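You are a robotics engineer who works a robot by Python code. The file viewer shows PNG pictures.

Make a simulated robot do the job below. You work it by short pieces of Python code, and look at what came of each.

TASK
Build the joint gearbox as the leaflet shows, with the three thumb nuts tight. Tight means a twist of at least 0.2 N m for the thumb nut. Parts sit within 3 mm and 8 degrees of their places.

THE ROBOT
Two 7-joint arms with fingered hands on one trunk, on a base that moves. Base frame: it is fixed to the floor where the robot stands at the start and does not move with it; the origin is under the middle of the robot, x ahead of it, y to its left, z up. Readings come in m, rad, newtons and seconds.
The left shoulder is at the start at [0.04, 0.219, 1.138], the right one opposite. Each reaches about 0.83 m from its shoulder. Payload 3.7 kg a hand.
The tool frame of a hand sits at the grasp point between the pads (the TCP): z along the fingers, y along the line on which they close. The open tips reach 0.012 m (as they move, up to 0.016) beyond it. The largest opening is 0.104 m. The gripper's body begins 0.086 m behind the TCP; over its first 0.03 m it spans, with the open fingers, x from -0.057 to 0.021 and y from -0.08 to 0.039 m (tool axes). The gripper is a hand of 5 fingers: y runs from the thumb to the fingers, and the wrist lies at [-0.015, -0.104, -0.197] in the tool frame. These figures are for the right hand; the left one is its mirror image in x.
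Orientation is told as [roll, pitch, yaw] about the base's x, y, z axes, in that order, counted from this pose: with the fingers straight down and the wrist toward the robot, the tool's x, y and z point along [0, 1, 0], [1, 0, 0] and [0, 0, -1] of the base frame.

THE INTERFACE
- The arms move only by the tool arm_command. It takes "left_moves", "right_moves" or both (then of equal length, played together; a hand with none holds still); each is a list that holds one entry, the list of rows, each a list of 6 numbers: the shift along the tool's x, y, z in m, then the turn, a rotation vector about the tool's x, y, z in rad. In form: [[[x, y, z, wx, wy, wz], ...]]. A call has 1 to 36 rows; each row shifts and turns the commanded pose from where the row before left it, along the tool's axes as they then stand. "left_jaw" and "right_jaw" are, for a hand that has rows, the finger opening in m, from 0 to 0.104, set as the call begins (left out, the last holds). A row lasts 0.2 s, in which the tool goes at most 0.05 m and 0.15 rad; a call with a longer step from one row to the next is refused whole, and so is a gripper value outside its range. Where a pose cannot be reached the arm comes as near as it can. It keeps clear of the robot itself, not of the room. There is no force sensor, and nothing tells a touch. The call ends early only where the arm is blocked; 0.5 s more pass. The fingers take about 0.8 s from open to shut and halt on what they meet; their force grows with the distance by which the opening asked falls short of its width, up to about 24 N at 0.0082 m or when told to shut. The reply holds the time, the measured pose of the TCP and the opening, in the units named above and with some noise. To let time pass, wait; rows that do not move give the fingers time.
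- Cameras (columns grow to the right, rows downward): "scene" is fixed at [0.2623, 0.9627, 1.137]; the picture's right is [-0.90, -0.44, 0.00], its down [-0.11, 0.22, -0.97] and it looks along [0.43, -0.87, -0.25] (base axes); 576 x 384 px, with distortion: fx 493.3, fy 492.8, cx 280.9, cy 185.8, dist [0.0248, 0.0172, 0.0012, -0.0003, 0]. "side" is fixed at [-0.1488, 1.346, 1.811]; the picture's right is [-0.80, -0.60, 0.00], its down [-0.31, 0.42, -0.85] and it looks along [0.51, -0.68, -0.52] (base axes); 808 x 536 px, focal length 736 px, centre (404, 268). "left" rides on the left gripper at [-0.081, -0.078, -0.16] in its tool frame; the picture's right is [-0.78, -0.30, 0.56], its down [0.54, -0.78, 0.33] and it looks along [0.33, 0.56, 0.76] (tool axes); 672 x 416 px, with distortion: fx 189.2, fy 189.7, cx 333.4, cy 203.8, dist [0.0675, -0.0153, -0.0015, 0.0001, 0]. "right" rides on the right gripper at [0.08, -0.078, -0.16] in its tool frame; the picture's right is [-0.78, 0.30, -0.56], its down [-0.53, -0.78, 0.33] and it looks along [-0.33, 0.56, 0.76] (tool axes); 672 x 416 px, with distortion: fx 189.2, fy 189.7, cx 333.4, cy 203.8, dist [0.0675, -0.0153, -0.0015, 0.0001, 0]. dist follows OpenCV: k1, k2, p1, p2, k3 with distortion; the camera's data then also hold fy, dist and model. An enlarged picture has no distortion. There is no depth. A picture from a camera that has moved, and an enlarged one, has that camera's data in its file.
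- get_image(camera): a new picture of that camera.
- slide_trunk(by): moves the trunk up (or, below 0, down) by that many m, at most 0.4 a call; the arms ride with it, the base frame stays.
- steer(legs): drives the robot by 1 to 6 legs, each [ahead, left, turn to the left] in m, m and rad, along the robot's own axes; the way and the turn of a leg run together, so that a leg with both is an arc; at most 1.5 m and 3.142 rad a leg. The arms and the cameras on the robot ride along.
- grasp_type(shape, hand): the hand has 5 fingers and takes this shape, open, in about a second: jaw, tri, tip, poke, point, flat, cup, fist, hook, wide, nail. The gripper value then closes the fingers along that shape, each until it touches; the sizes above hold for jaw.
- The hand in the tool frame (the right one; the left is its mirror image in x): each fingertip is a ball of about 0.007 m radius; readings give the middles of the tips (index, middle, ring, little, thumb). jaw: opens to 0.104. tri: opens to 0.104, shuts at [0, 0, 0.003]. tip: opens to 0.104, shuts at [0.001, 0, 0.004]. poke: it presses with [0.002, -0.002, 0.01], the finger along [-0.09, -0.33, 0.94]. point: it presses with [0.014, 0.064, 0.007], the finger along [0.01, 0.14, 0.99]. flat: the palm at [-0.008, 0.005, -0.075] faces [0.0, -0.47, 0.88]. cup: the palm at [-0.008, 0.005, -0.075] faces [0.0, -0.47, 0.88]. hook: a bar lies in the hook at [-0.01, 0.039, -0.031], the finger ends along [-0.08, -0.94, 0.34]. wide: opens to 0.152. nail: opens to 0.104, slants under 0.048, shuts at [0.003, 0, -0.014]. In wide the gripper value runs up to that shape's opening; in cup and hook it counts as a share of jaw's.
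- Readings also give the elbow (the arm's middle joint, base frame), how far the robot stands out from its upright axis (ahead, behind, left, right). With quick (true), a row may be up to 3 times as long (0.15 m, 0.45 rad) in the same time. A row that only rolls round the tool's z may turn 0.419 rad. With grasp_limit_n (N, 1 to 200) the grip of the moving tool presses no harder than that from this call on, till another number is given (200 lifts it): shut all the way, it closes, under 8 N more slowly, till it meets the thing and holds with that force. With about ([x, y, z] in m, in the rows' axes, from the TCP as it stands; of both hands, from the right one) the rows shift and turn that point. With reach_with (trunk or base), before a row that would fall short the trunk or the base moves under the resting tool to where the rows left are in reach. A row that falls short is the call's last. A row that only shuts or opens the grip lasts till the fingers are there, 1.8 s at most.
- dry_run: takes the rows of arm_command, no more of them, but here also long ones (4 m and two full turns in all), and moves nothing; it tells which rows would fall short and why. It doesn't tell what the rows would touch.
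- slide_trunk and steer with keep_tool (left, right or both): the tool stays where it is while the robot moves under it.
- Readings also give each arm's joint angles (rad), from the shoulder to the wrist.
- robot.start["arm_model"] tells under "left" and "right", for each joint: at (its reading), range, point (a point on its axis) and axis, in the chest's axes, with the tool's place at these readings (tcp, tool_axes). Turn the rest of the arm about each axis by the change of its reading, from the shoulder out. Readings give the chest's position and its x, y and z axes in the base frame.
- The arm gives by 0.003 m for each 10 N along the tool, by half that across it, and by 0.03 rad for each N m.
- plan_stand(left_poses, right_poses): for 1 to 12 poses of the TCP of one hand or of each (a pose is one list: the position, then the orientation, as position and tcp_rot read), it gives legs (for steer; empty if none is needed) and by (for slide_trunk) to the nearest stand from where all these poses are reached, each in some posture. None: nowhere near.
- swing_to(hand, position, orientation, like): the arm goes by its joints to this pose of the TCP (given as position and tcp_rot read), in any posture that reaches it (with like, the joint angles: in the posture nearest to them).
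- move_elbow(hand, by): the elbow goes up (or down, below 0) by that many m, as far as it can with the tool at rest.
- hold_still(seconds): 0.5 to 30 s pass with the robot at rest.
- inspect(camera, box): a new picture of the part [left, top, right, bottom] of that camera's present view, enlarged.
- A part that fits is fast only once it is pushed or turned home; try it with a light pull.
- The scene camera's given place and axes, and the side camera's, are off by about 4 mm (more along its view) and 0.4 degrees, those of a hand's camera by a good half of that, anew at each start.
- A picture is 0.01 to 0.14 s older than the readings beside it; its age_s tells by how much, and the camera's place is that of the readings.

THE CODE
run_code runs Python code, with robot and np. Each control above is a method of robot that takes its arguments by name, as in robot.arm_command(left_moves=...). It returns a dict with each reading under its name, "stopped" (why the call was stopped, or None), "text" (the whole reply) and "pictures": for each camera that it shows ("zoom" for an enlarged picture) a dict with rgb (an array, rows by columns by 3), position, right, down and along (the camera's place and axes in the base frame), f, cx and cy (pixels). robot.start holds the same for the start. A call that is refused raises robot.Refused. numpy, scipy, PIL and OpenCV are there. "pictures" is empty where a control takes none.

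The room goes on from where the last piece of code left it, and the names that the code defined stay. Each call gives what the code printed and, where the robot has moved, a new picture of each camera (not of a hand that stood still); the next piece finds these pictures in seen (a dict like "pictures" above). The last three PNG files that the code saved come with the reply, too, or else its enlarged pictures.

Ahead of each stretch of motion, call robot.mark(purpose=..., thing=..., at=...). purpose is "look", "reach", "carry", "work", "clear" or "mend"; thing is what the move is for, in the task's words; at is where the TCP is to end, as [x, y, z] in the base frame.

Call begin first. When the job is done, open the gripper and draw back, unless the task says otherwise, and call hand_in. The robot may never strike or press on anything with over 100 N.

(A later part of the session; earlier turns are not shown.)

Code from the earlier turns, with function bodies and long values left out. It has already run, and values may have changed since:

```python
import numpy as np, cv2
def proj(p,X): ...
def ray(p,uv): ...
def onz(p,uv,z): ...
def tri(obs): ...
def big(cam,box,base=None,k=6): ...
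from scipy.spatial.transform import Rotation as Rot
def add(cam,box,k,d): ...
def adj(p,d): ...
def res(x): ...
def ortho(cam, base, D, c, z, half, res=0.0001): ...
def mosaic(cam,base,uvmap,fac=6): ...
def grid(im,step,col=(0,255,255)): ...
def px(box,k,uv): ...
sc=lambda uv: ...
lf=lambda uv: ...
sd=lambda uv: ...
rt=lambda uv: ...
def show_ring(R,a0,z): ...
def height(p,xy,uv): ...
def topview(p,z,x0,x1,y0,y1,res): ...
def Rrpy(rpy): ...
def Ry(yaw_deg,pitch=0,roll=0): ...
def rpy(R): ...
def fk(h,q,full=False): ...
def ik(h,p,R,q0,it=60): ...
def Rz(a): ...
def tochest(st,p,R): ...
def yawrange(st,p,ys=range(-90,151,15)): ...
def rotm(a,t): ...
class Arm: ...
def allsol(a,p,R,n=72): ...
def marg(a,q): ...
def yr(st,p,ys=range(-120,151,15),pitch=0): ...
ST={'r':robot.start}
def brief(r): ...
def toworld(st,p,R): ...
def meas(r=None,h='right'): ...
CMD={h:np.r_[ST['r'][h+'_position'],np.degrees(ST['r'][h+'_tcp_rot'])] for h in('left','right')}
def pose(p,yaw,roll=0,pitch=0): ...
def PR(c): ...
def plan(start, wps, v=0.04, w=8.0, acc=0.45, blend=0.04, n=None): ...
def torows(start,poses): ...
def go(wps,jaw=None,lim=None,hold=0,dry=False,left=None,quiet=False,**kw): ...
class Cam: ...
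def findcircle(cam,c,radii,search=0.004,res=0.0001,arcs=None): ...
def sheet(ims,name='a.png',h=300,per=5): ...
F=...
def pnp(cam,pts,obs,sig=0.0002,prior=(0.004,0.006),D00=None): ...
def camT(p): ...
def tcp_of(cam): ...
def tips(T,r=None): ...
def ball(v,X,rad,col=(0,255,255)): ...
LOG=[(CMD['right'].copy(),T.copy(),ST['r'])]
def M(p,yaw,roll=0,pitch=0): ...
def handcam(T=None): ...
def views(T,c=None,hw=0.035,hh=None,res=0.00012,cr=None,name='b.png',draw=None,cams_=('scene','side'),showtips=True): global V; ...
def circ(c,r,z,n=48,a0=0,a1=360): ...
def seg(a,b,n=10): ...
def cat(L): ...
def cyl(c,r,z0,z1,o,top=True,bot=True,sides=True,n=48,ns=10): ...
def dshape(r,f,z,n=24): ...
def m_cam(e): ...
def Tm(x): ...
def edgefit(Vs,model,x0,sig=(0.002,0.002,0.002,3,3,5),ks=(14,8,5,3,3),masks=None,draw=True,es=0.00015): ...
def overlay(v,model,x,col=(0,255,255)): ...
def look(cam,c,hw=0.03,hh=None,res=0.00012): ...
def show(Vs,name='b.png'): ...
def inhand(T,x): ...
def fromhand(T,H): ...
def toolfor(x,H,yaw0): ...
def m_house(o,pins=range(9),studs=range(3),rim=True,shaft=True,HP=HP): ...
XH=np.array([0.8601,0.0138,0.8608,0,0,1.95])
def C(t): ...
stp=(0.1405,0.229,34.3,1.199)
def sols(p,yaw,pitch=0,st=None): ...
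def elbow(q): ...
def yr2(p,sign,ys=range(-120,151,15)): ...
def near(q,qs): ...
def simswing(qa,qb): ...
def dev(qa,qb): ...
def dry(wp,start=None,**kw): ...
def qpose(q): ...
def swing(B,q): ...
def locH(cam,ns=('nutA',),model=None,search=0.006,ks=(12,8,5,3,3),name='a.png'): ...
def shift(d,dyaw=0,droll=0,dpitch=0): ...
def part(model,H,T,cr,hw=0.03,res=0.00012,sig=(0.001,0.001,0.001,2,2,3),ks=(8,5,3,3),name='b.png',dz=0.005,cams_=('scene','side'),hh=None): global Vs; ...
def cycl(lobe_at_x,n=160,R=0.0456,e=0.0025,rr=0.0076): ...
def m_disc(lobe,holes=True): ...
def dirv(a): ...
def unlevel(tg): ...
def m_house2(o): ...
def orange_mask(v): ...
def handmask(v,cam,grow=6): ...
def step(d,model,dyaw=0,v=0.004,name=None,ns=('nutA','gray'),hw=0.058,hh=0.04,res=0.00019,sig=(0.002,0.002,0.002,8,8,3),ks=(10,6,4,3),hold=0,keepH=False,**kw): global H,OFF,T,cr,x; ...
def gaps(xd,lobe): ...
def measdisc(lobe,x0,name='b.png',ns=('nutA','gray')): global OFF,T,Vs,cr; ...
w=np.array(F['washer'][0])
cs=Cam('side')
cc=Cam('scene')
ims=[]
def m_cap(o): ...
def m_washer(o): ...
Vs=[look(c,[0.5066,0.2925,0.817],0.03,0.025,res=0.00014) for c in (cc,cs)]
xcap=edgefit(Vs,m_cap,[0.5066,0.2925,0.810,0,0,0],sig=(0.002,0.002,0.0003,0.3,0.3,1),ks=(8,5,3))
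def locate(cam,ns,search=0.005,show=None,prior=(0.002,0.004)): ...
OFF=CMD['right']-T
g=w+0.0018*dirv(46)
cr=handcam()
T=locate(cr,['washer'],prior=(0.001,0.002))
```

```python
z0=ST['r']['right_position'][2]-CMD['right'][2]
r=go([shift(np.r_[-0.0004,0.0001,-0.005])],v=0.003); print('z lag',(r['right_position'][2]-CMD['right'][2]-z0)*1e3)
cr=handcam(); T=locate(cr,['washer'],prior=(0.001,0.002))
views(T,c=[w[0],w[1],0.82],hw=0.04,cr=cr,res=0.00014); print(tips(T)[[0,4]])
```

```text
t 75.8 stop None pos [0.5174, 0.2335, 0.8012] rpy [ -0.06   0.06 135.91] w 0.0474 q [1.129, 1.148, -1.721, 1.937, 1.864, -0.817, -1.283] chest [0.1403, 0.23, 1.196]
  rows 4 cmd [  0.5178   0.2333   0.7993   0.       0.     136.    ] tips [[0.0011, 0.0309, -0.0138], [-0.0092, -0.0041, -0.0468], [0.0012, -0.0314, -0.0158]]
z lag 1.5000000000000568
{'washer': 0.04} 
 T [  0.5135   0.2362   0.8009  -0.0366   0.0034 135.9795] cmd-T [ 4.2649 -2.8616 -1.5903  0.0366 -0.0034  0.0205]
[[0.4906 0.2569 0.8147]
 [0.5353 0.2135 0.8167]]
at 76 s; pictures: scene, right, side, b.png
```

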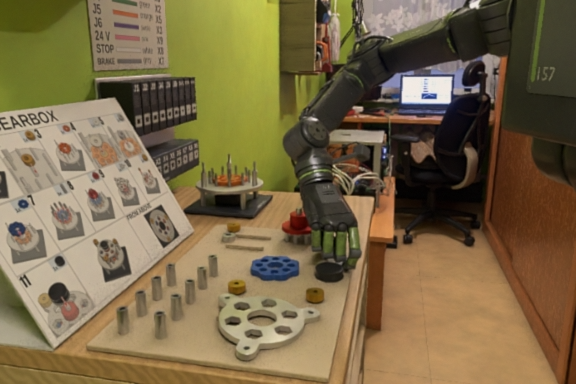

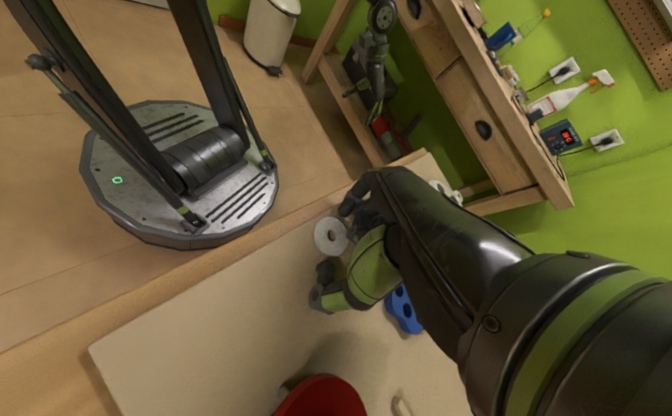

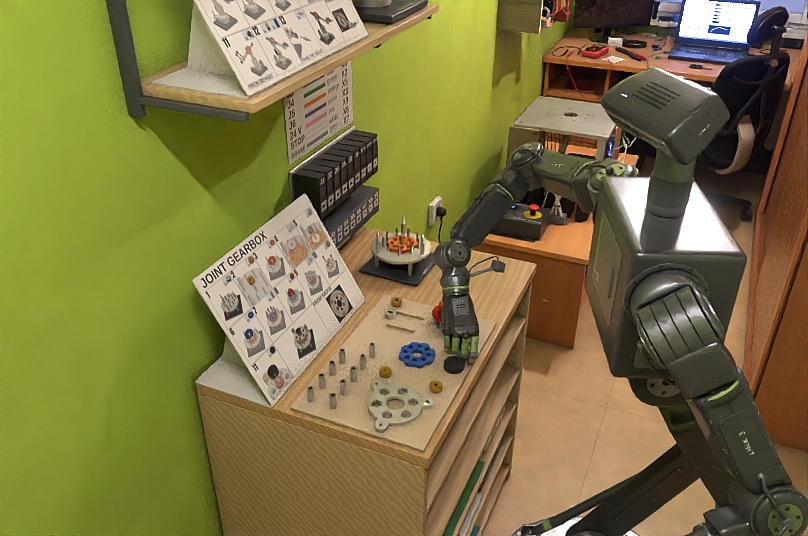

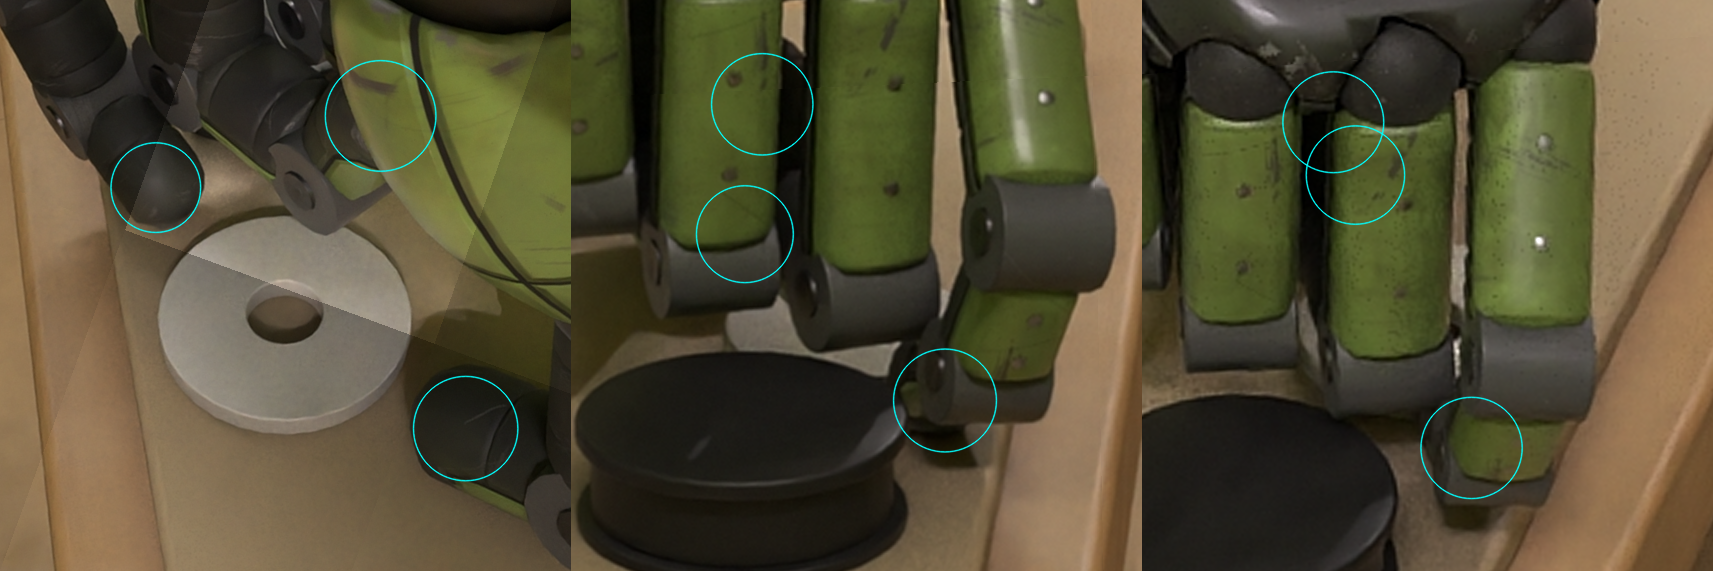

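```python
r=go([],hold=1,jaw=0.0,lim=5)
cr=handcam(T); Vs=[look(c,[w[0],w[1],0.815],0.035,0.03,res=0.00013) for c in (cr,Cam('scene'),Cam('side'))]; show(Vs,'a.png')
robot.mark(purpose='carry',thing='white washer',at=[0.860,0.014,0.88])
r=go([shift(np.r_[0,0,0.032])],v=0.008)
cr=handcam(); T=locate(cr,['cap','hubtop'],prior=(0.001,0.002),show='c.png')
Vs=[look(c,T[:3]+[0,0,0.012],0.035,0.03,res=0.00013) for c in (cr,Cam('scene'),Cam('side'))]; show(Vs,'b.png')
```

```text
t 76.7 stop None pos [0.517, 0.2334, 0.8008] rpy [  0.06  -0.17 135.85] w 0.0312 q [1.126, 1.147, -1.719, 1.936, 1.869, -0.817, -1.288] chest [0.1403, 0.2299, 1.1961]
  rows 1 cmd [  0.5178   0.2333   0.7993   0.       0.     136.    ] tips [[0.0017, 0.0211, -0.014], [-0.0092, -0.0041, -0.0468], [0.001, -0.0245, -0.0146]]
t 78.4 stop None pos [0.5192, 0.235, 0.8313] rpy [  0.06  -0.11 135.85] w 0.0293 q [1.173, 1.185, -1.688, 1.997, 1.871, -0.871, -1.232] chest [0.1407, 0.2299, 1.1961]
  rows 6 cmd [  0.5178   0.2333   0.8313   0.       0.     136.    ] tips [[0.0027, 0.021, -0.0144], [-0.009, -0.0032, -0.057], [0.0016, -0.023, -0.0148]]
Traceback (most recent call last):
  File "code73", line 6, in <module>
    cr=handcam(); T=locate(cr,['cap','hubtop'],prior=(0.001,0.002),show='c.png')
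                    ~~~~~~^^^^^^^^^^^^^^^^^^^^^^^^^^^^^^^^^^^^^^^^^^^^^^^^^^^^^^
  File "code70", line 9, in locate
    o=[findcircle(cam,np.array(F[n][0]),F[n][1],search=sr,res=0.0001 if sr<0.003 else 0.0002) for n in ns]
       ~~~~~~~~~~^^^^^^^^^^^^^^^^^^^^^^^^^^^^^^^^^^^^^^^^^^^^^^^^^^^^^^^^^^^^^^^^^^^^^^^^^^^^
  File "code17", line 43, in findcircle
    for t in th[::3]: cv2.circle(im,(int(round(n/2-0.5+dx-r_/res*np.sin(t))),int(round(n/2-0.5+dy-r_/res*np.cos(t)))),1,(0,255,255),-1)
                                         ~~~~~^^^^^^^^^^^^^^^^^^^^^^^^^^^^^
ValueError: cannot convert float NaN to integer
at 78 s; pictures: scene, right, side, a.png
```

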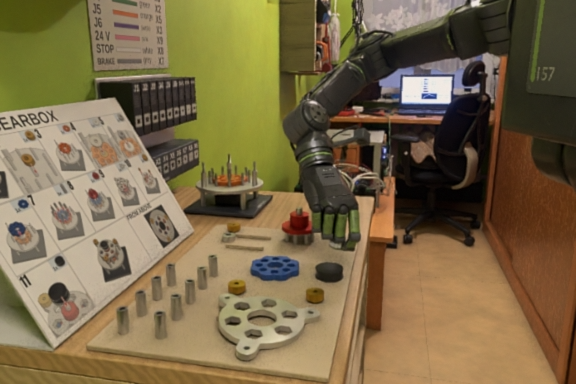

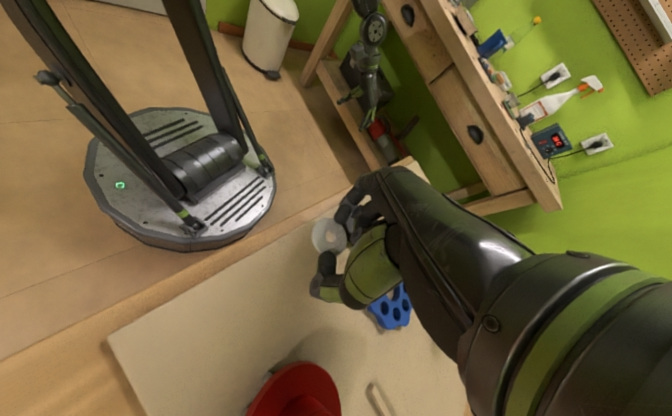

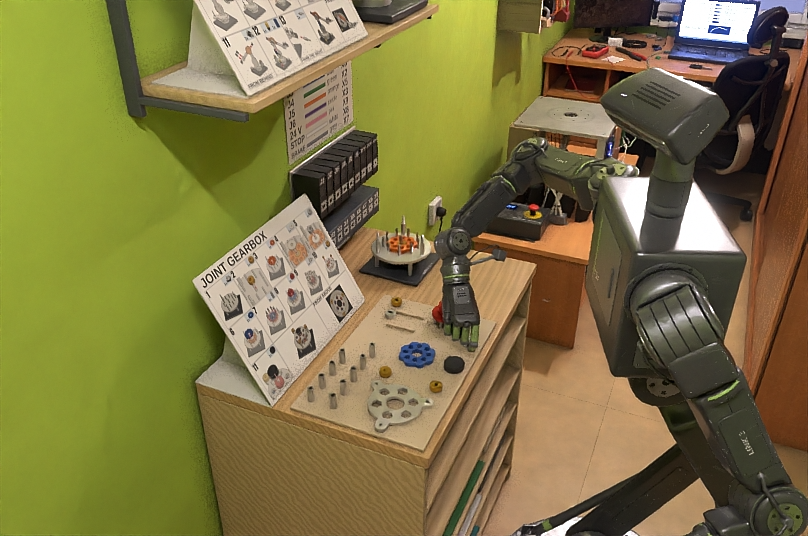

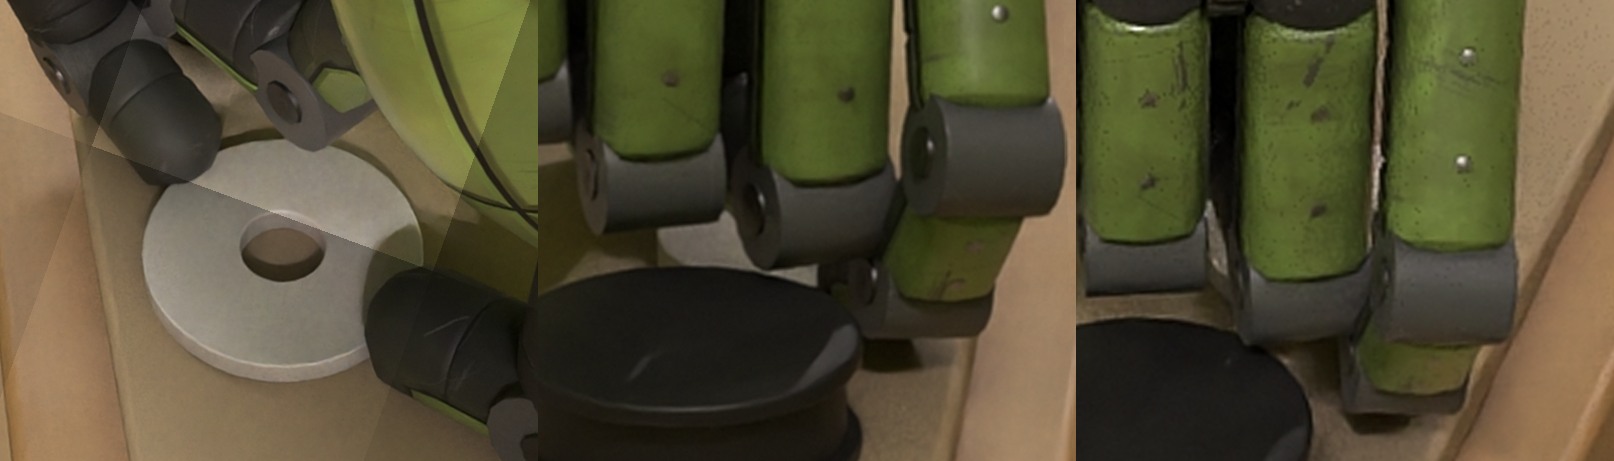

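```python
OFF=np.array([0.0052,-0.0018,-0.0012,0,0,0]); cr=handcam(); T=tcp_of(cr)
x0=np.r_[T[:3]+[0,0,0.008]+0.002*dirv(226)-0.001*dirv(136),0,0,0]
Vs=[look(c,x0[:3],0.035,0.03,res=0.00013) for c in (cr,Cam('scene'),Cam('side'))]
x=edgefit(Vs[:1],m_washer,x0,sig=(0.003,0.003,0.001,6,6,1),ks=(20,12,8,5,3)); print(x); show(Vs,'a.png'); H=inhand(T,x); print(H[0])
if max(abs(x[3]),abs(x[4]))<12:
    tg=pose((XH[0],XH[1],0.895),38); tg[:2]-=(Ry(38)@H[0])[:2]
    wp=[M((0.53,0.225,0.93),130),M((0.66,0.15,0.96),90),C(tg)+[-0.015,0.01,0.05,0,0,2],C(tg)+[0,0,0.025,0,0,0],(C(tg),0.012)]
    d=dry(wp,v=0.035,blend=0.05); print(d)
    if 'every' in d[1]:
        r=go(wp,v=0.035,blend=0.05)
        cr=handcam(); T=locH(cr,('nutA','gray'),name=None); OFF=CMD['right']-T
        x=part(m_washer,H,T,cr,hw=0.04,hh=0.03,res=0.00014,ks=(20,12,8,5,3),sig=(0.002,0.002,0.002,8,8,1),dz=0.002); H=inhand(T,x)
```

```text
[ 0.5103  0.2325  0.8393 -1.6655 -2.8339 -0.0006]
[ 0.0035 -0.0001 -0.0068]
(18, 'every row is in reach')
t 83.1 stop None pos [0.8648, 0.0089, 0.8952] rpy [ 0.11  0.17 37.87] w 0.0292 q [1.143, 1.424, -1.438, 1.218, 1.883, -0.672, -0.438] chest [0.1408, 0.2275, 1.2016]
  rows 18 cmd [ 0.8675  0.0093  0.8938  0.      0.     38.    ] tips [[0.0027, 0.021, -0.0144], [-0.009, -0.0032, -0.057], [0.0016, -0.023, -0.0148]]
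res [0.09 0.06 0.05 0.01 0.02 0.04 0.09 0.01 0.17 0.13] 
 T [ 0.8584  0.0105  0.8945  0.0261 -0.0584 37.9062] cmd-T [ 9.1807 -1.2132 -0.6999 -0.0261  0.0584  0.0938]
part [  0.8561   0.0128   0.9013  -0.2188  -3.3086 -98.0945] moved in hand [-0.0431 -0.3652  0.0092  1.4249 -0.5348  0.0009]
at 83 s; pictures: scene, right, side, a.png, b.png
```

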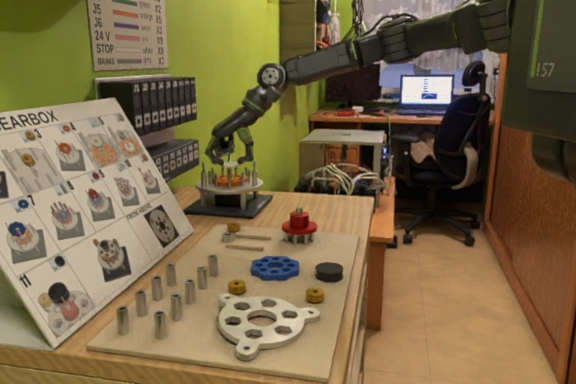

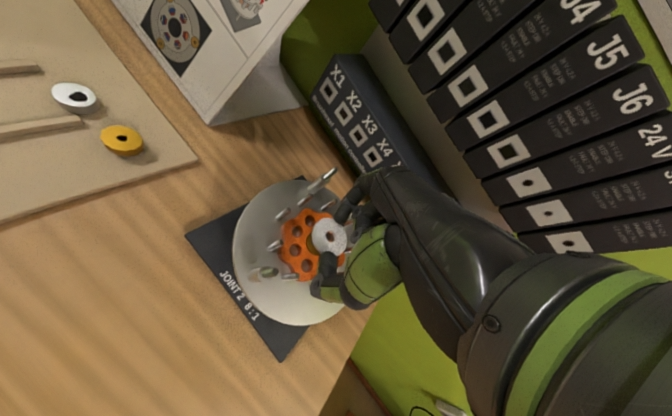

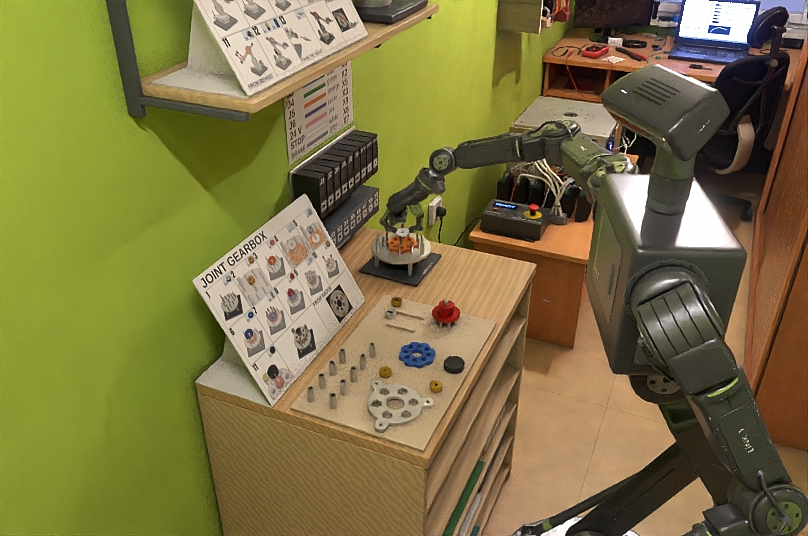

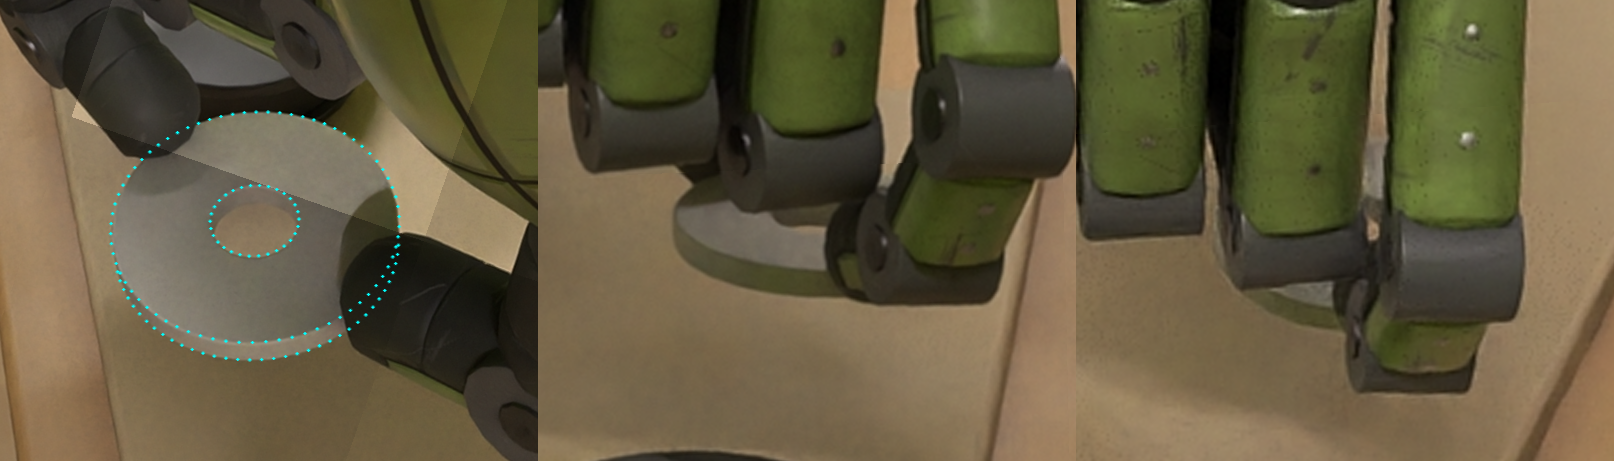

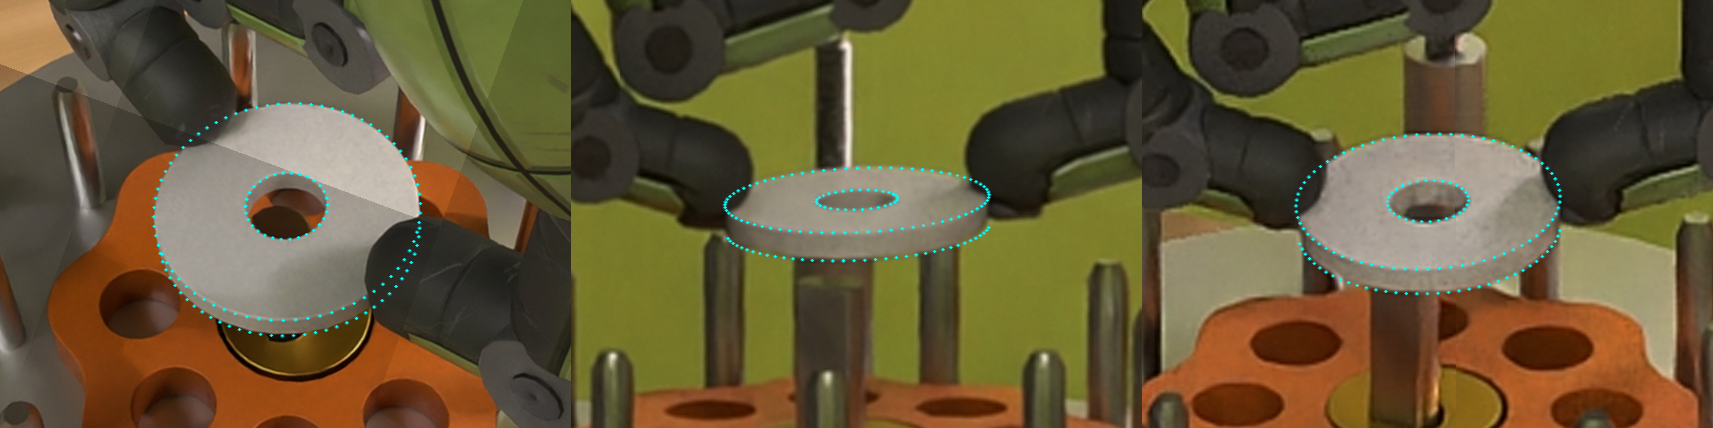

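```python
def aim(xt,gain=1.0,back=0.0):
    "command that takes the held part to pose xt"
    tg=toolfor(np.array(xt,float),H,T[5]); d=tg-T
    n=np.linalg.norm(d[:2]); d[:2]*=gain*max(0.3,1-back/max(n,1e-6))
    return CMD['right']+d
def look_at_part(model,name='b.png',ns=('nutA','gray'),keepH=False,**kw):
    global cr,T,x,H,OFF
    cr=handcam(); T=locH(cr,ns,name=None); OFF=CMD['right']-T
    x=part(model,H,T,cr,name=name,**kw)
    if not keepH: H=inhand(T,x)
KW=dict(hw=0.04,hh=0.03,res=0.00014,ks=(10,6,4,3),sig=(0.002,0.002,0.002,5,5,1),dz=0.002)
r=go([aim([XH[0],XH[1],0.8950,0,0,x[5]],back=0.0005)],v=0.004,hold=1)
look_at_part(m_washer,**KW); print((x[:2]-XH[:2])*1e3)
```

```text
t 84.2 stop None pos [0.8701, 0.0105, 0.8889] rpy [ 2.18 -2.46 37.76] w 0.0292 q [1.1, 1.407, -1.417, 1.162, 2.023, -0.635, -0.553] chest [0.1408, 0.2274, 1.2016]
  rows 5 cmd [ 0.8712  0.0105  0.8874  2.1423 -2.5314 37.9568] tips [[0.0027, 0.021, -0.0144], [-0.009, -0.0032, -0.057], [0.0016, -0.023, -0.0148]]
res [0.07 0.05 0.05 0.02 0.02 0.05 0.07 0.01 0.17 0.15] 
 T [ 0.8653  0.0123  0.8894  2.0813 -2.7612 37.7902] cmd-T [ 5.905  -1.8209 -1.9969  0.061   0.2298  0.1666]
part [  0.8626   0.0143   0.8965   0.4198   0.1318 -98.1711] moved in hand [-0.2507  0.0186  0.1763  0.2381  0.0691  0.0002]
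[2.5297 0.4697]
at 84 s; pictures: scene, right, side, b.png
```

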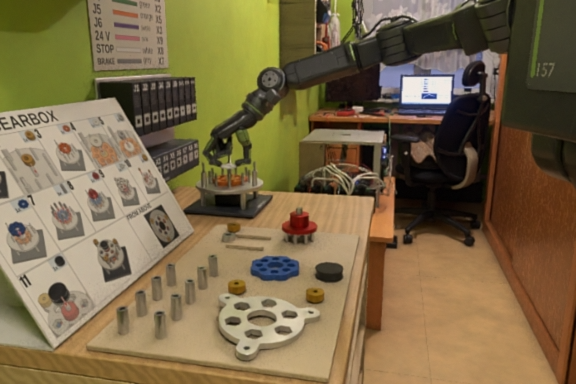

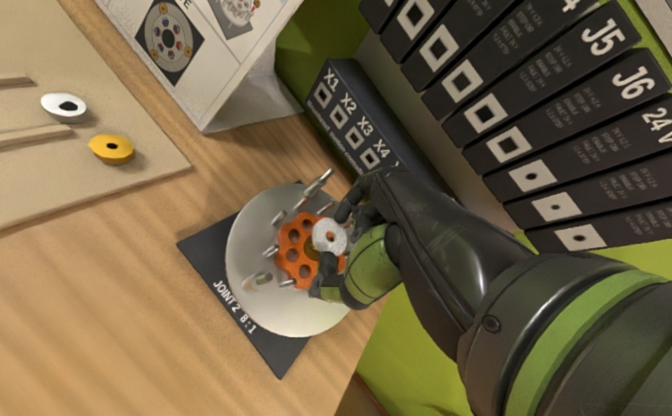

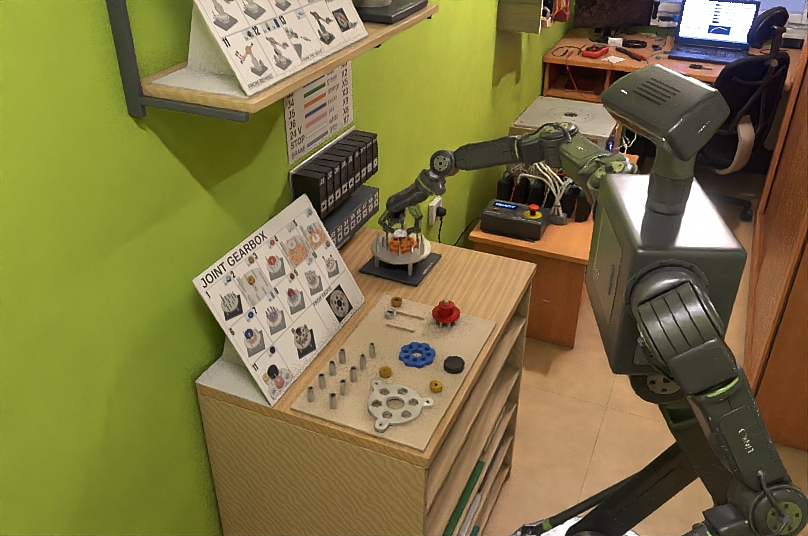

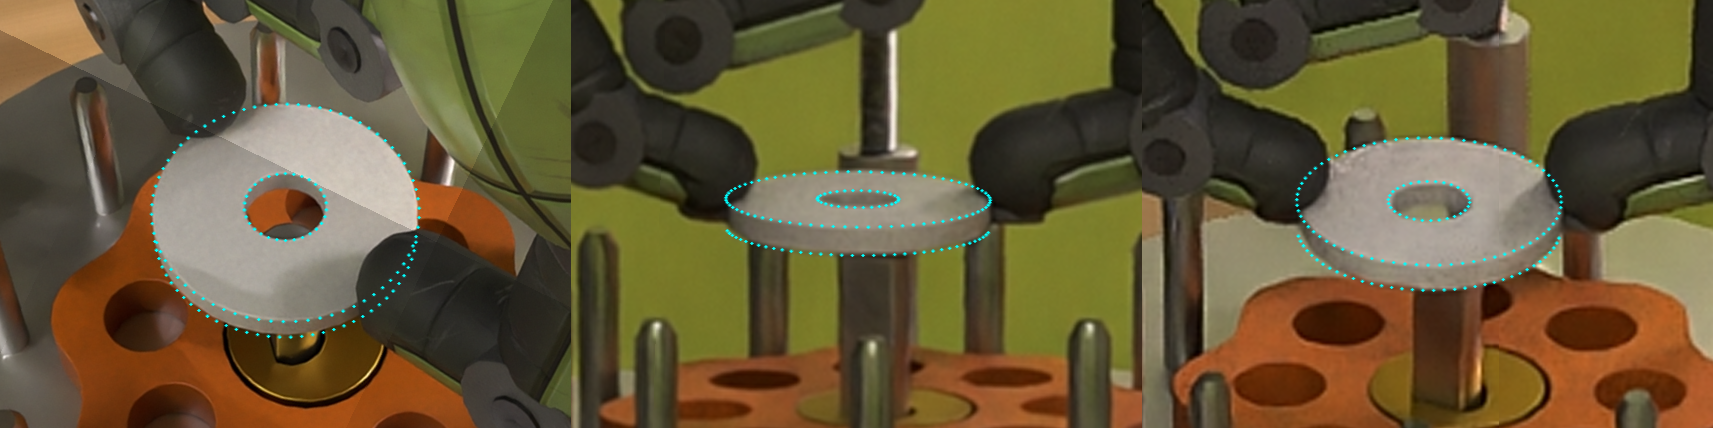

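```python
r=go([aim([XH[0],XH[1],0.8942,0,0,x[5]],back=0.0005)],v=0.004,hold=2)
look_at_part(m_washer,name='a.png',**KW); e=XH[:2]-x[:2]; print(e*1e3)
if np.linalg.norm(e)<0.0007:
    r=go([shift(np.r_[e*0.3,0.8885-x[2]])],v=0.003,hold=1)
    look_at_part(m_washer,**KW)
```

```text
t 85.3 stop None pos [0.8692, 0.0115, 0.8854] rpy [ 2.29 -2.01 37.82] w 0.0292 q [1.094, 1.403, -1.421, 1.162, 2.018, -0.635, -0.548] chest [0.1408, 0.2275, 1.2016]
  rows 5 cmd [ 0.8691  0.0101  0.8851  2.3526 -2.1448 37.9479] tips [[0.0027, 0.021, -0.0144], [-0.009, -0.0032, -0.057], [0.0016, -0.023, -0.0148]]
res [0.08 0.05 0.03 0.03 0.02 0.07 0.08 0.01 0.17 0.14] 
 T [ 0.8635  0.0133  0.8857  2.226  -2.2751 37.8138] cmd-T [ 5.5811 -3.1394 -0.5568  0.1266  0.1303  0.1341]
part [  0.8609   0.0152   0.8928  -0.227   -0.1671 -98.1413] moved in hand [ 0.0104  0.0165  0.0032 -0.205  -0.05   -0.0001]
[-0.8297 -1.4386]
at 85 s; pictures: scene, right, side, a.png
```

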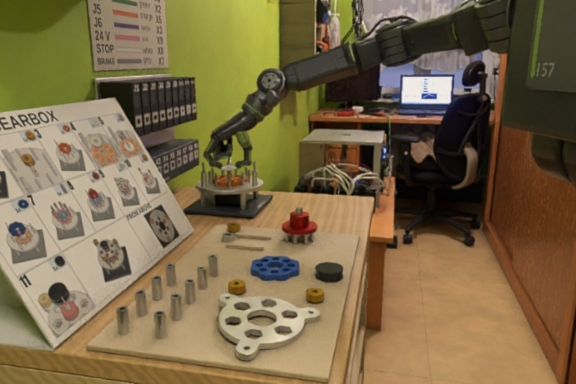

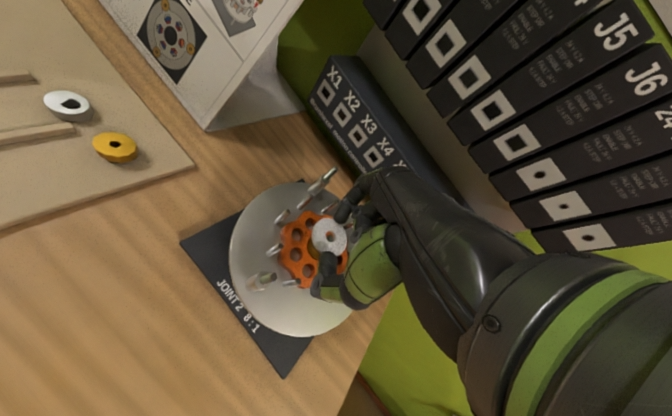

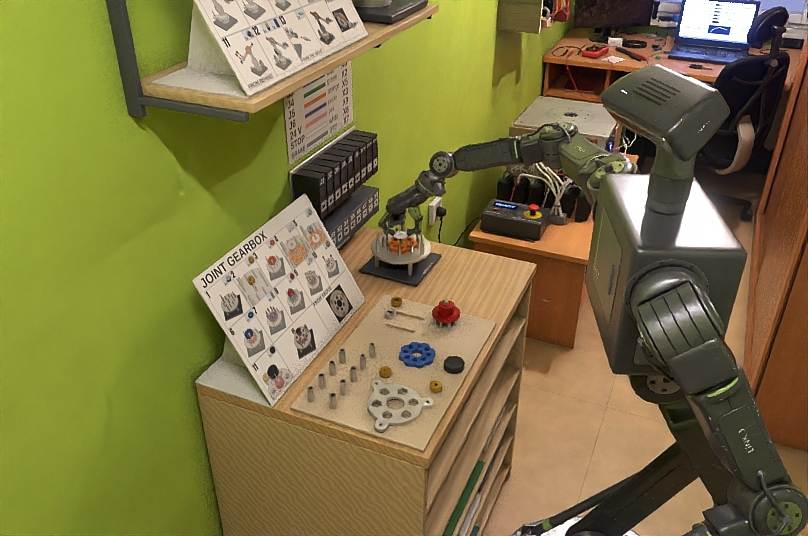

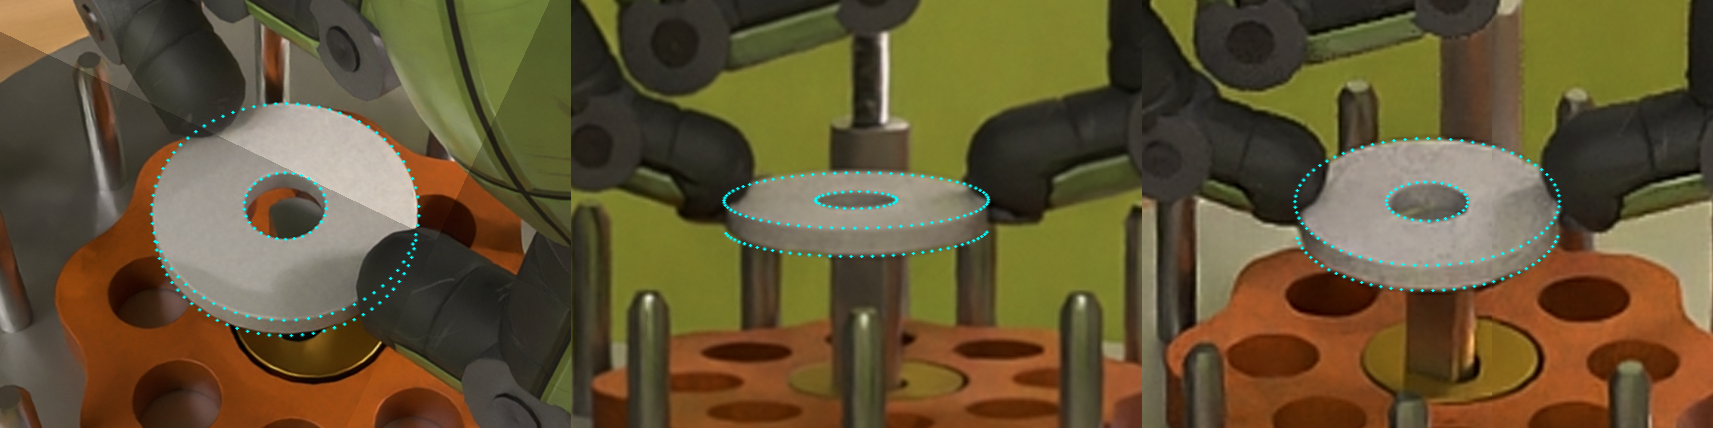

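```python
def jac(q):
    p,R,pts,axs=fk('right',q,True); A=Rz(np.radians(stp[2])); return np.vstack([A@np.cross(axs,p-pts).T,A@axs.T])
def dpose(a,b):
    pa,Ra=PR(a); pb,Rb=PR(b); return np.r_[pb-pa,Rot.from_matrix(Rb@Ra.T).as_rotvec()]
np.set_printoptions(precision=1,suppress=True,linewidth=200)
for (c0,t0,r0),(c1,t1,r1) in zip(LOG[:-1],LOG[1:]):
    dc=dpose(c0,c1); dt=dpose(t0,t1)
    if np.linalg.norm(dc[:3])>0.05 or r0 is r1: continue
    q0_,q1_=np.array(r0['right_joint angles']),np.array(r1['right_joint angles']); J=jac((q0_+q1_)/2); Ji=np.linalg.pinv(J)
    print('%5.1f'%r1['t'],'cmd',dc[:3]*1e3,'err',(dt-dc)*1e3,'| dq',(q1_-q0_)*1e3,'qerr',Ji@(dt-dc)*1e3,'ch',(np.array(r1['chest position'])-r0['chest position'])*1e3)
np.set_printoptions(precision=4,suppress=True,linewidth=160)
```

```text
11.0 cmd [  5.4   2.9 -45.5] err [ 1.8  1.3 -0.  -0.2 -1.3  0.7] | dq [-174.  -11.   43. -118. -117.  -14.  -24.] qerr [ 1.2 -2.2  1.5 -6.2  1.4 -0.8 -4.9] ch [-0.3 -0.3 -0.1]
 11.6 cmd [-1.8 -1.3  0.6] err [-0.2  0.4 -0.3  0.4  1.5 -0.9] | dq [-2.  0. -1.  7. -2.  2.  7.] qerr [-0.9 -0.8  1.1 -1.6  1.6 -1.3 -0.4] ch [0.3 0.2 0. ]
 13.5 cmd [0. 0. 0.] err [ 0.1  0.   0.  -0.4 -1.6  0.6] | dq [0. 0. 1. 0. 0. 2. 0.] qerr [-0.3 -0.9 -0.4  0.1 -1.   1.1  1.2] ch [0.  0.1 0. ]
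 14.9 cmd [ 0.   0.  28.2] err [-0.5 -0.2  0.4  0.2 -0.2 -0.1] | dq [ 68.  27.  18.  57.  56.  37. -11.] qerr [0.4 0.5 0.1 2.6 0.3 1.1 2. ] ch [-0.1  0.7  3.4]
 17.4 cmd [  0.    0.  -24.9] err [ 0.  -1.2  0.6 -0.2  0.5 -0.1] | dq [-63. -21. -21. -50. -56. -37.  11.] qerr [ 2.2  4.5 -1.7  3.2 -1.1  0.4 -1.8] ch [0. 0. 0.]
 18.5 cmd [-0.6  1.4 -7.6] err [-0.2  0.7  2.3  4.5  2.4 -3.5] | dq [-23. -30.   3. -23.   4.   9.  19.] qerr [ 6.   4.9  4.3  5.2  6.3  0.  -1.1] ch [-1.   0.1 -0.6]
 20.2 cmd [ 0.2 -0.4  0.3] err [ 0.7 -1.3 -0.9 -5.3 -5.9 -0.2] | dq [  7.  26.  -1.   7. -13. -18. -17.] qerr [-3.2 -2.9 -3.7 -2.6 -4.1  4.   4.7] ch [ 0.1 -0.3  0. ]
 21.4 cmd [0.  0.  1.5] err [-0.6  1.  -1.6  2.6  5.1 -0. ] | dq [-1. -2.  0.  2.  2. -1.  0.] qerr [-3.2 -1.2  1.4 -4.1  0.5 -6.1 -3.1] ch [ 2.1 -1.  -0.3]
 22.7 cmd [ 0.   0.  29.7] err [-0.6  1.4 -0.7  1.2  1.  -0.1] | dq [ 68.  30.  33.  61.  65.  48. -14.] qerr [-2.7 -4.6  2.3 -2.6  1.7 -1.3  2.2] ch [0. 0. 0.]
 32.5 cmd [ -0.3  -0.1 -38.7] err [-1.7 -0.1 -0.5  1.  -2.1 -1.6] | dq [-98. -47.  89.  -9.  33.  63. -59.] qerr [ 9.8 -3.  -1.9 14.1  1.2  9.7 -8.4] ch [ 0.1 -0.1  0. ]
 33.5 cmd [ 1.7 -0.1 -1.4] err [ 0.9  0.9  1.6 -2.6 -3.5  1.1] | dq [-11.   5.   4. -12.   2.   0.  10.] qerr [ 4.1  3.4 -1.7  2.1 -0.5  3.3 -0.2] ch [-0.1  0.4  0. ]
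 34.0 cmd [ 0.   0.  -1.5] err [-0.1 -0.1  0.4 -0.4  2.6  0.6] | dq [-3.  0.  2.  0.  1.  1. -2.] qerr [-0.8  1.9 -2.  -2.4 -1.2 -4.1  4.2] ch [ 0.  -0.2  0. ]
 34.7 cmd [-0.3 -0.8 -0.6] err [-0.1 -0.7 -0.8  0.4 -0.1  0.2] | dq [-2. -5.  1. -2.  0. -1. -3.] qerr [-2.2 -2.3  1.4 -1.8  0.1 -0.9 -1.9] ch [0.1 0.  0. ]
 35.7 cmd [ 0.1  0.2 -6. ] err [0.3 0.2 0.2 0.  0.1 0.4] | dq [-22.  -3.  18. -10.   4.   3.  -7.] qerr [-1.   0.7  0.3 -1.5 -0.1 -1.1  1.1] ch [0. 0. 0.]
 38.1 cmd [ -0.2   0.  -14.5] err [-0.4 -0.1  0.3  0.3 -0.1 -0.6] | dq [-49. -14.  36. -16.  12.  12. -21.] qerr [ 3.7 -0.5 -1.7  3.7 -0.1  1.7 -1. ] ch [-0.1  0.   0. ]
 49.8 cmd [ 0.8  0.8 -3.2] err [ 0.1 -0.   1.3  0.5 -0.7  0.1] | dq [-6. -5.  0. -7. -4.  5.  0.] qerr [ 2.   1.6  0.8  2.8  1.3 -1.6 -0.9] ch [0.1 0.1 0. ]
 50.9 cmd [0. 0. 0.] err [-0.  -0.1 -0.4  1.7  0.7  0.8] | dq [ 0.  0.  0.  0.  0. -2.  0.] qerr [-1.   1.   0.  -0.4 -0.4  3.4  0.1] ch [0. 0. 0.]
 52.2 cmd [ 0.  0. 25.] err [ 0.   0.8  0.  -3.9  1.2 -2.1] | dq [ 39.  21.  27.  44.  47. -43. -31.] qerr [ 1.8 -5.  -0.1 -3.5  3.9 -6.  -1.3] ch [0. 0. 0.]
 57.7 cmd [  1.6  -1.  -24.3] err [ 0.7 -0.5  1.   2.2  0.9  2.8] | dq [-16. -33. -66. -58.  89.  71. -72.] qerr [  0.5  -1.1   2.6  -6.8  11.6  -4.6 -13.9] ch [-0.9 -0.7  2.2]
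 58.8 cmd [-0.4  0.3 -3. ] err [-0.5  0.6  0.2 -0.1 -0.8  0.2] | dq [-7. -2. -2.  3.  0.  9.  4.] qerr [ 0.7  1.6 -0.7  4.9 -4.9  1.5  5.5] ch [0.1 0.1 0. ]
 59.5 cmd [ 0.4 -0.3 -0.5] err [ 0.  -0.7  0.2  0.2  0.7 -3. ] | dq [ -3.  -2.   3. -10.  21.  -3. -30.] qerr [ 0.3  0.9 -0.2 -0.4 -0.7 -0.5  2.6] ch [0. 0. 0.]
 60.6 cmd [ 0.  0. -6.] err [ 0.4  0.5 -0.2  1.4  0.1 -0.5] | dq [-14.  -8.   0. -12.  14.  14. -12.] qerr [-0.6 -1.7  0.2 -2.1  2.2  0.6 -1. ] ch [0.  0.1 0. ]
 63.0 cmd [-0.1  0.  -4. ] err [ 0.7  0.2 -0.8 -1.3  0.4  7.9] | dq [-12.  -9.  -1. -11.  10.  10. -11.] qerr [ -2.2  -5.    2.3  -9.2  12.2  -3.6 -19.7] ch [0. 0. 0.]
 64.3 cmd [0. 0. 0.] err [-0.  -0.  -0.   0.1  0.   0.1] | dq [0. 0. 0. 0. 0. 0. 0.] qerr [-0.1  0.1  0.   0.   0.3  0.1 -0.3] ch [0. 0. 0.]
 65.1 cmd [-0.6  0.   0. ] err [-0.5 -0.6  0.9 -1.7 -2.4 -6.1] | dq [  7.  10.  -9.  28. -59.  14.  82.] qerr [  3.    5.2  -2.7   9.8 -16.6   3.7  20.1] ch [0. 0. 0.]
 66.4 cmd [0. 0. 0.] err [-0.3 -0.  -0.2  0.5  0.8  0.4] | dq [ 0.  0.  0.  0.  1. -2.  0.] qerr [-0.6  0.3  0.   0.3  1.8 -0.1 -1.3] ch [-0.1  0.   0. ]
 74.6 cmd [  1.5  -0.3 -20.3] err [ 1.1 -0.3  0.2 -0.3 -0.7 -0.5] | dq [ -35.  -62.    8.  -92.   63.  -63. -192.] qerr [ 0.8  0.7  0.9 -2.2  2.  -1.8 -2.4] ch [0. 0. 0.]
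 75.8 cmd [-0.4  0.1 -5. ] err [ 0.5  0.9  0.6  0.6 -0.1 -0.1] | dq [ 38.  -6. -52.  -6.  12.  21.  -7.] qerr [ 1.5 -1.7  1.1 -1.3  1.2 -1.3  0.7] ch [ 0.2  0.2 -1.4]
 84.2 cmd [ 3.6  1.2 -6.4] err [ 3.3  0.6  1.3  0.6 -3.4 -1.2] | dq [ -43.  -17.   21.  -56.  140.   37. -115.] qerr [  4.   -7.8   2.8 -12.9  -0.2  -3.9  -3.8] ch [ 0.  -0.1  0. ]
 85.3 cmd [-2.1 -0.4 -2.3] err [ 0.3  1.3 -1.4 -1.9  0.7  0.5] | dq [-6. -4. -4.  0. -5.  0.  5.] qerr [ 0.  -4.7 -1.6 -2.  -4.6  1.5  3.6] ch [0.  0.1 0. ]
at 85 s; pictures: none, as the robot has not moved
```

```python
def centre(model,target,zs,tol=0.0006,tries=4,gain=0.7,name='b.png',**kw):
    "small measured steps till the held part is over target (xy); zs: height to keep"
    for i in range(tries):
        e=np.array(target[:2])-x[:2]; print(' err',e*1e3,'z',round(x[2],4))
        if np.linalg.norm(e)<tol: return True
        go([shift(np.r_[e*gain,np.clip((zs-x[2])*0.6,-0.004,0.0005)])],hold=1,quiet=True)
        look_at_part(model,name=name,**kw)
    e=np.array(target[:2])-x[:2]; print(' err',e*1e3,'z',round(x[2],4)); return np.linalg.norm(e)<tol
def locH(cam,ns=('nutA',),model=None,search=0.006,ks=(12,8,5,3,3),name='a.png',verbose=False):
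    model=model or m_house
    if len(ns):
        o=[findcircle(cam,np.array(F[n][0]),F[n][1],search=search,res=0.0002)[0] for n in ns]; pnp(cam,[F[n][0] for n in ns],o,D00=cam.D00,prior=(0.004,0.002))
    for it in range(2):
        v=look(cam,XH[:3]+[0,0,0.015],0.09,0.08,res=0.00018)
        xh=edgefit([v],model,XH,sig=(0.002,0.002,0.002,0.4,0.4,0.6),ks=ks if it==0 else (4,3),masks=[handmask(v,cam)],es=0.0002)
        L=np.vstack([circ((0,0),0.05,0,4)[0],circ((0,0),0.04,0.035,4,45,405)[0]]); p0,Q0=Tm(XH); p1,Q1=Tm(xh)
        o=[findcircle(cam,np.array(F[n][0]),F[n][1],search=0.003,res=0.00015)[0] for n in ns]
        e=pnp(cam,list(L@Q0.T+p0)+[F[n][0] for n in ns],list(L@Q1.T+p1)+o,D00=cam.D00,prior=(0.003,0.005))
    T=tcp_of(cam); print('T',T,'cmd-T',np.round((CMD['right']-T)*[1e3,1e3,1e3,1,1,1],1),'res',round(e.max(),2)); LOG.append((CMD['right'].copy(),T.copy(),ST['r']))
    if name: show([v],name)
    return T
if centre(m_washer,XH,0.8930,name='a.png',**KW):
    r=go([shift(np.r_[0,0,0.8887-x[2]])],v=0.003,hold=1)
    look_at_part(m_washer,**KW)
```

```text
err [-0.8297 -1.4386] z 0.8928
T [ 0.8622  0.0112  0.8867  2.2125 -2.2905 37.7652] cmd-T [ 6.3 -2.1 -1.4  0.1  0.1  0.2] res 0.19
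part [  0.8597   0.0132   0.8937  -0.147   -0.3056 -98.1908] moved in hand [ 0.0502  0.0428 -0.0427  0.0596 -0.1401 -0.0003]
 err [0.4422 0.6054] z 0.8937
T [ 0.8625  0.0127  0.8863  2.2268 -2.2875 37.8232] cmd-T [ 6.3 -3.2 -1.4  0.1  0.1  0.1] res 0.19
part [  0.8596   0.0145   0.8936   0.0169   0.039  -98.1321] moved in hand [-0.4177 -0.1927  0.3302  0.1762  0.3368  0.    ]
 err [ 0.5385 -0.7242] z 0.8936
T [ 0.8627  0.0127  0.8865  2.2355 -2.294  37.7984] cmd-T [ 6.5 -3.6 -2.   0.1  0.1  0.1] res 0.17
part [  0.8601   0.0146   0.8935  -0.0074  -0.1461 -98.1566] moved in hand [ 0.4087  0.1137 -0.3308 -0.0226 -0.1958  0.    ]
 err [-0.0379 -0.8043] z 0.8935
T [ 0.8627  0.0112  0.8854  2.2518 -2.2722 37.749 ] cmd-T [ 6.4 -2.7 -1.2  0.1  0.1  0.2] res 0.2
part [  0.8602   0.0131   0.8924   0.0352  -0.1833 -98.2055] moved in hand [-0.0378  0.0018 -0.0303  0.0694 -0.0328 -0.0002]
 err [-0.0708  0.717 ] z 0.8924
at 87 s; pictures: scene, side, a.png
```

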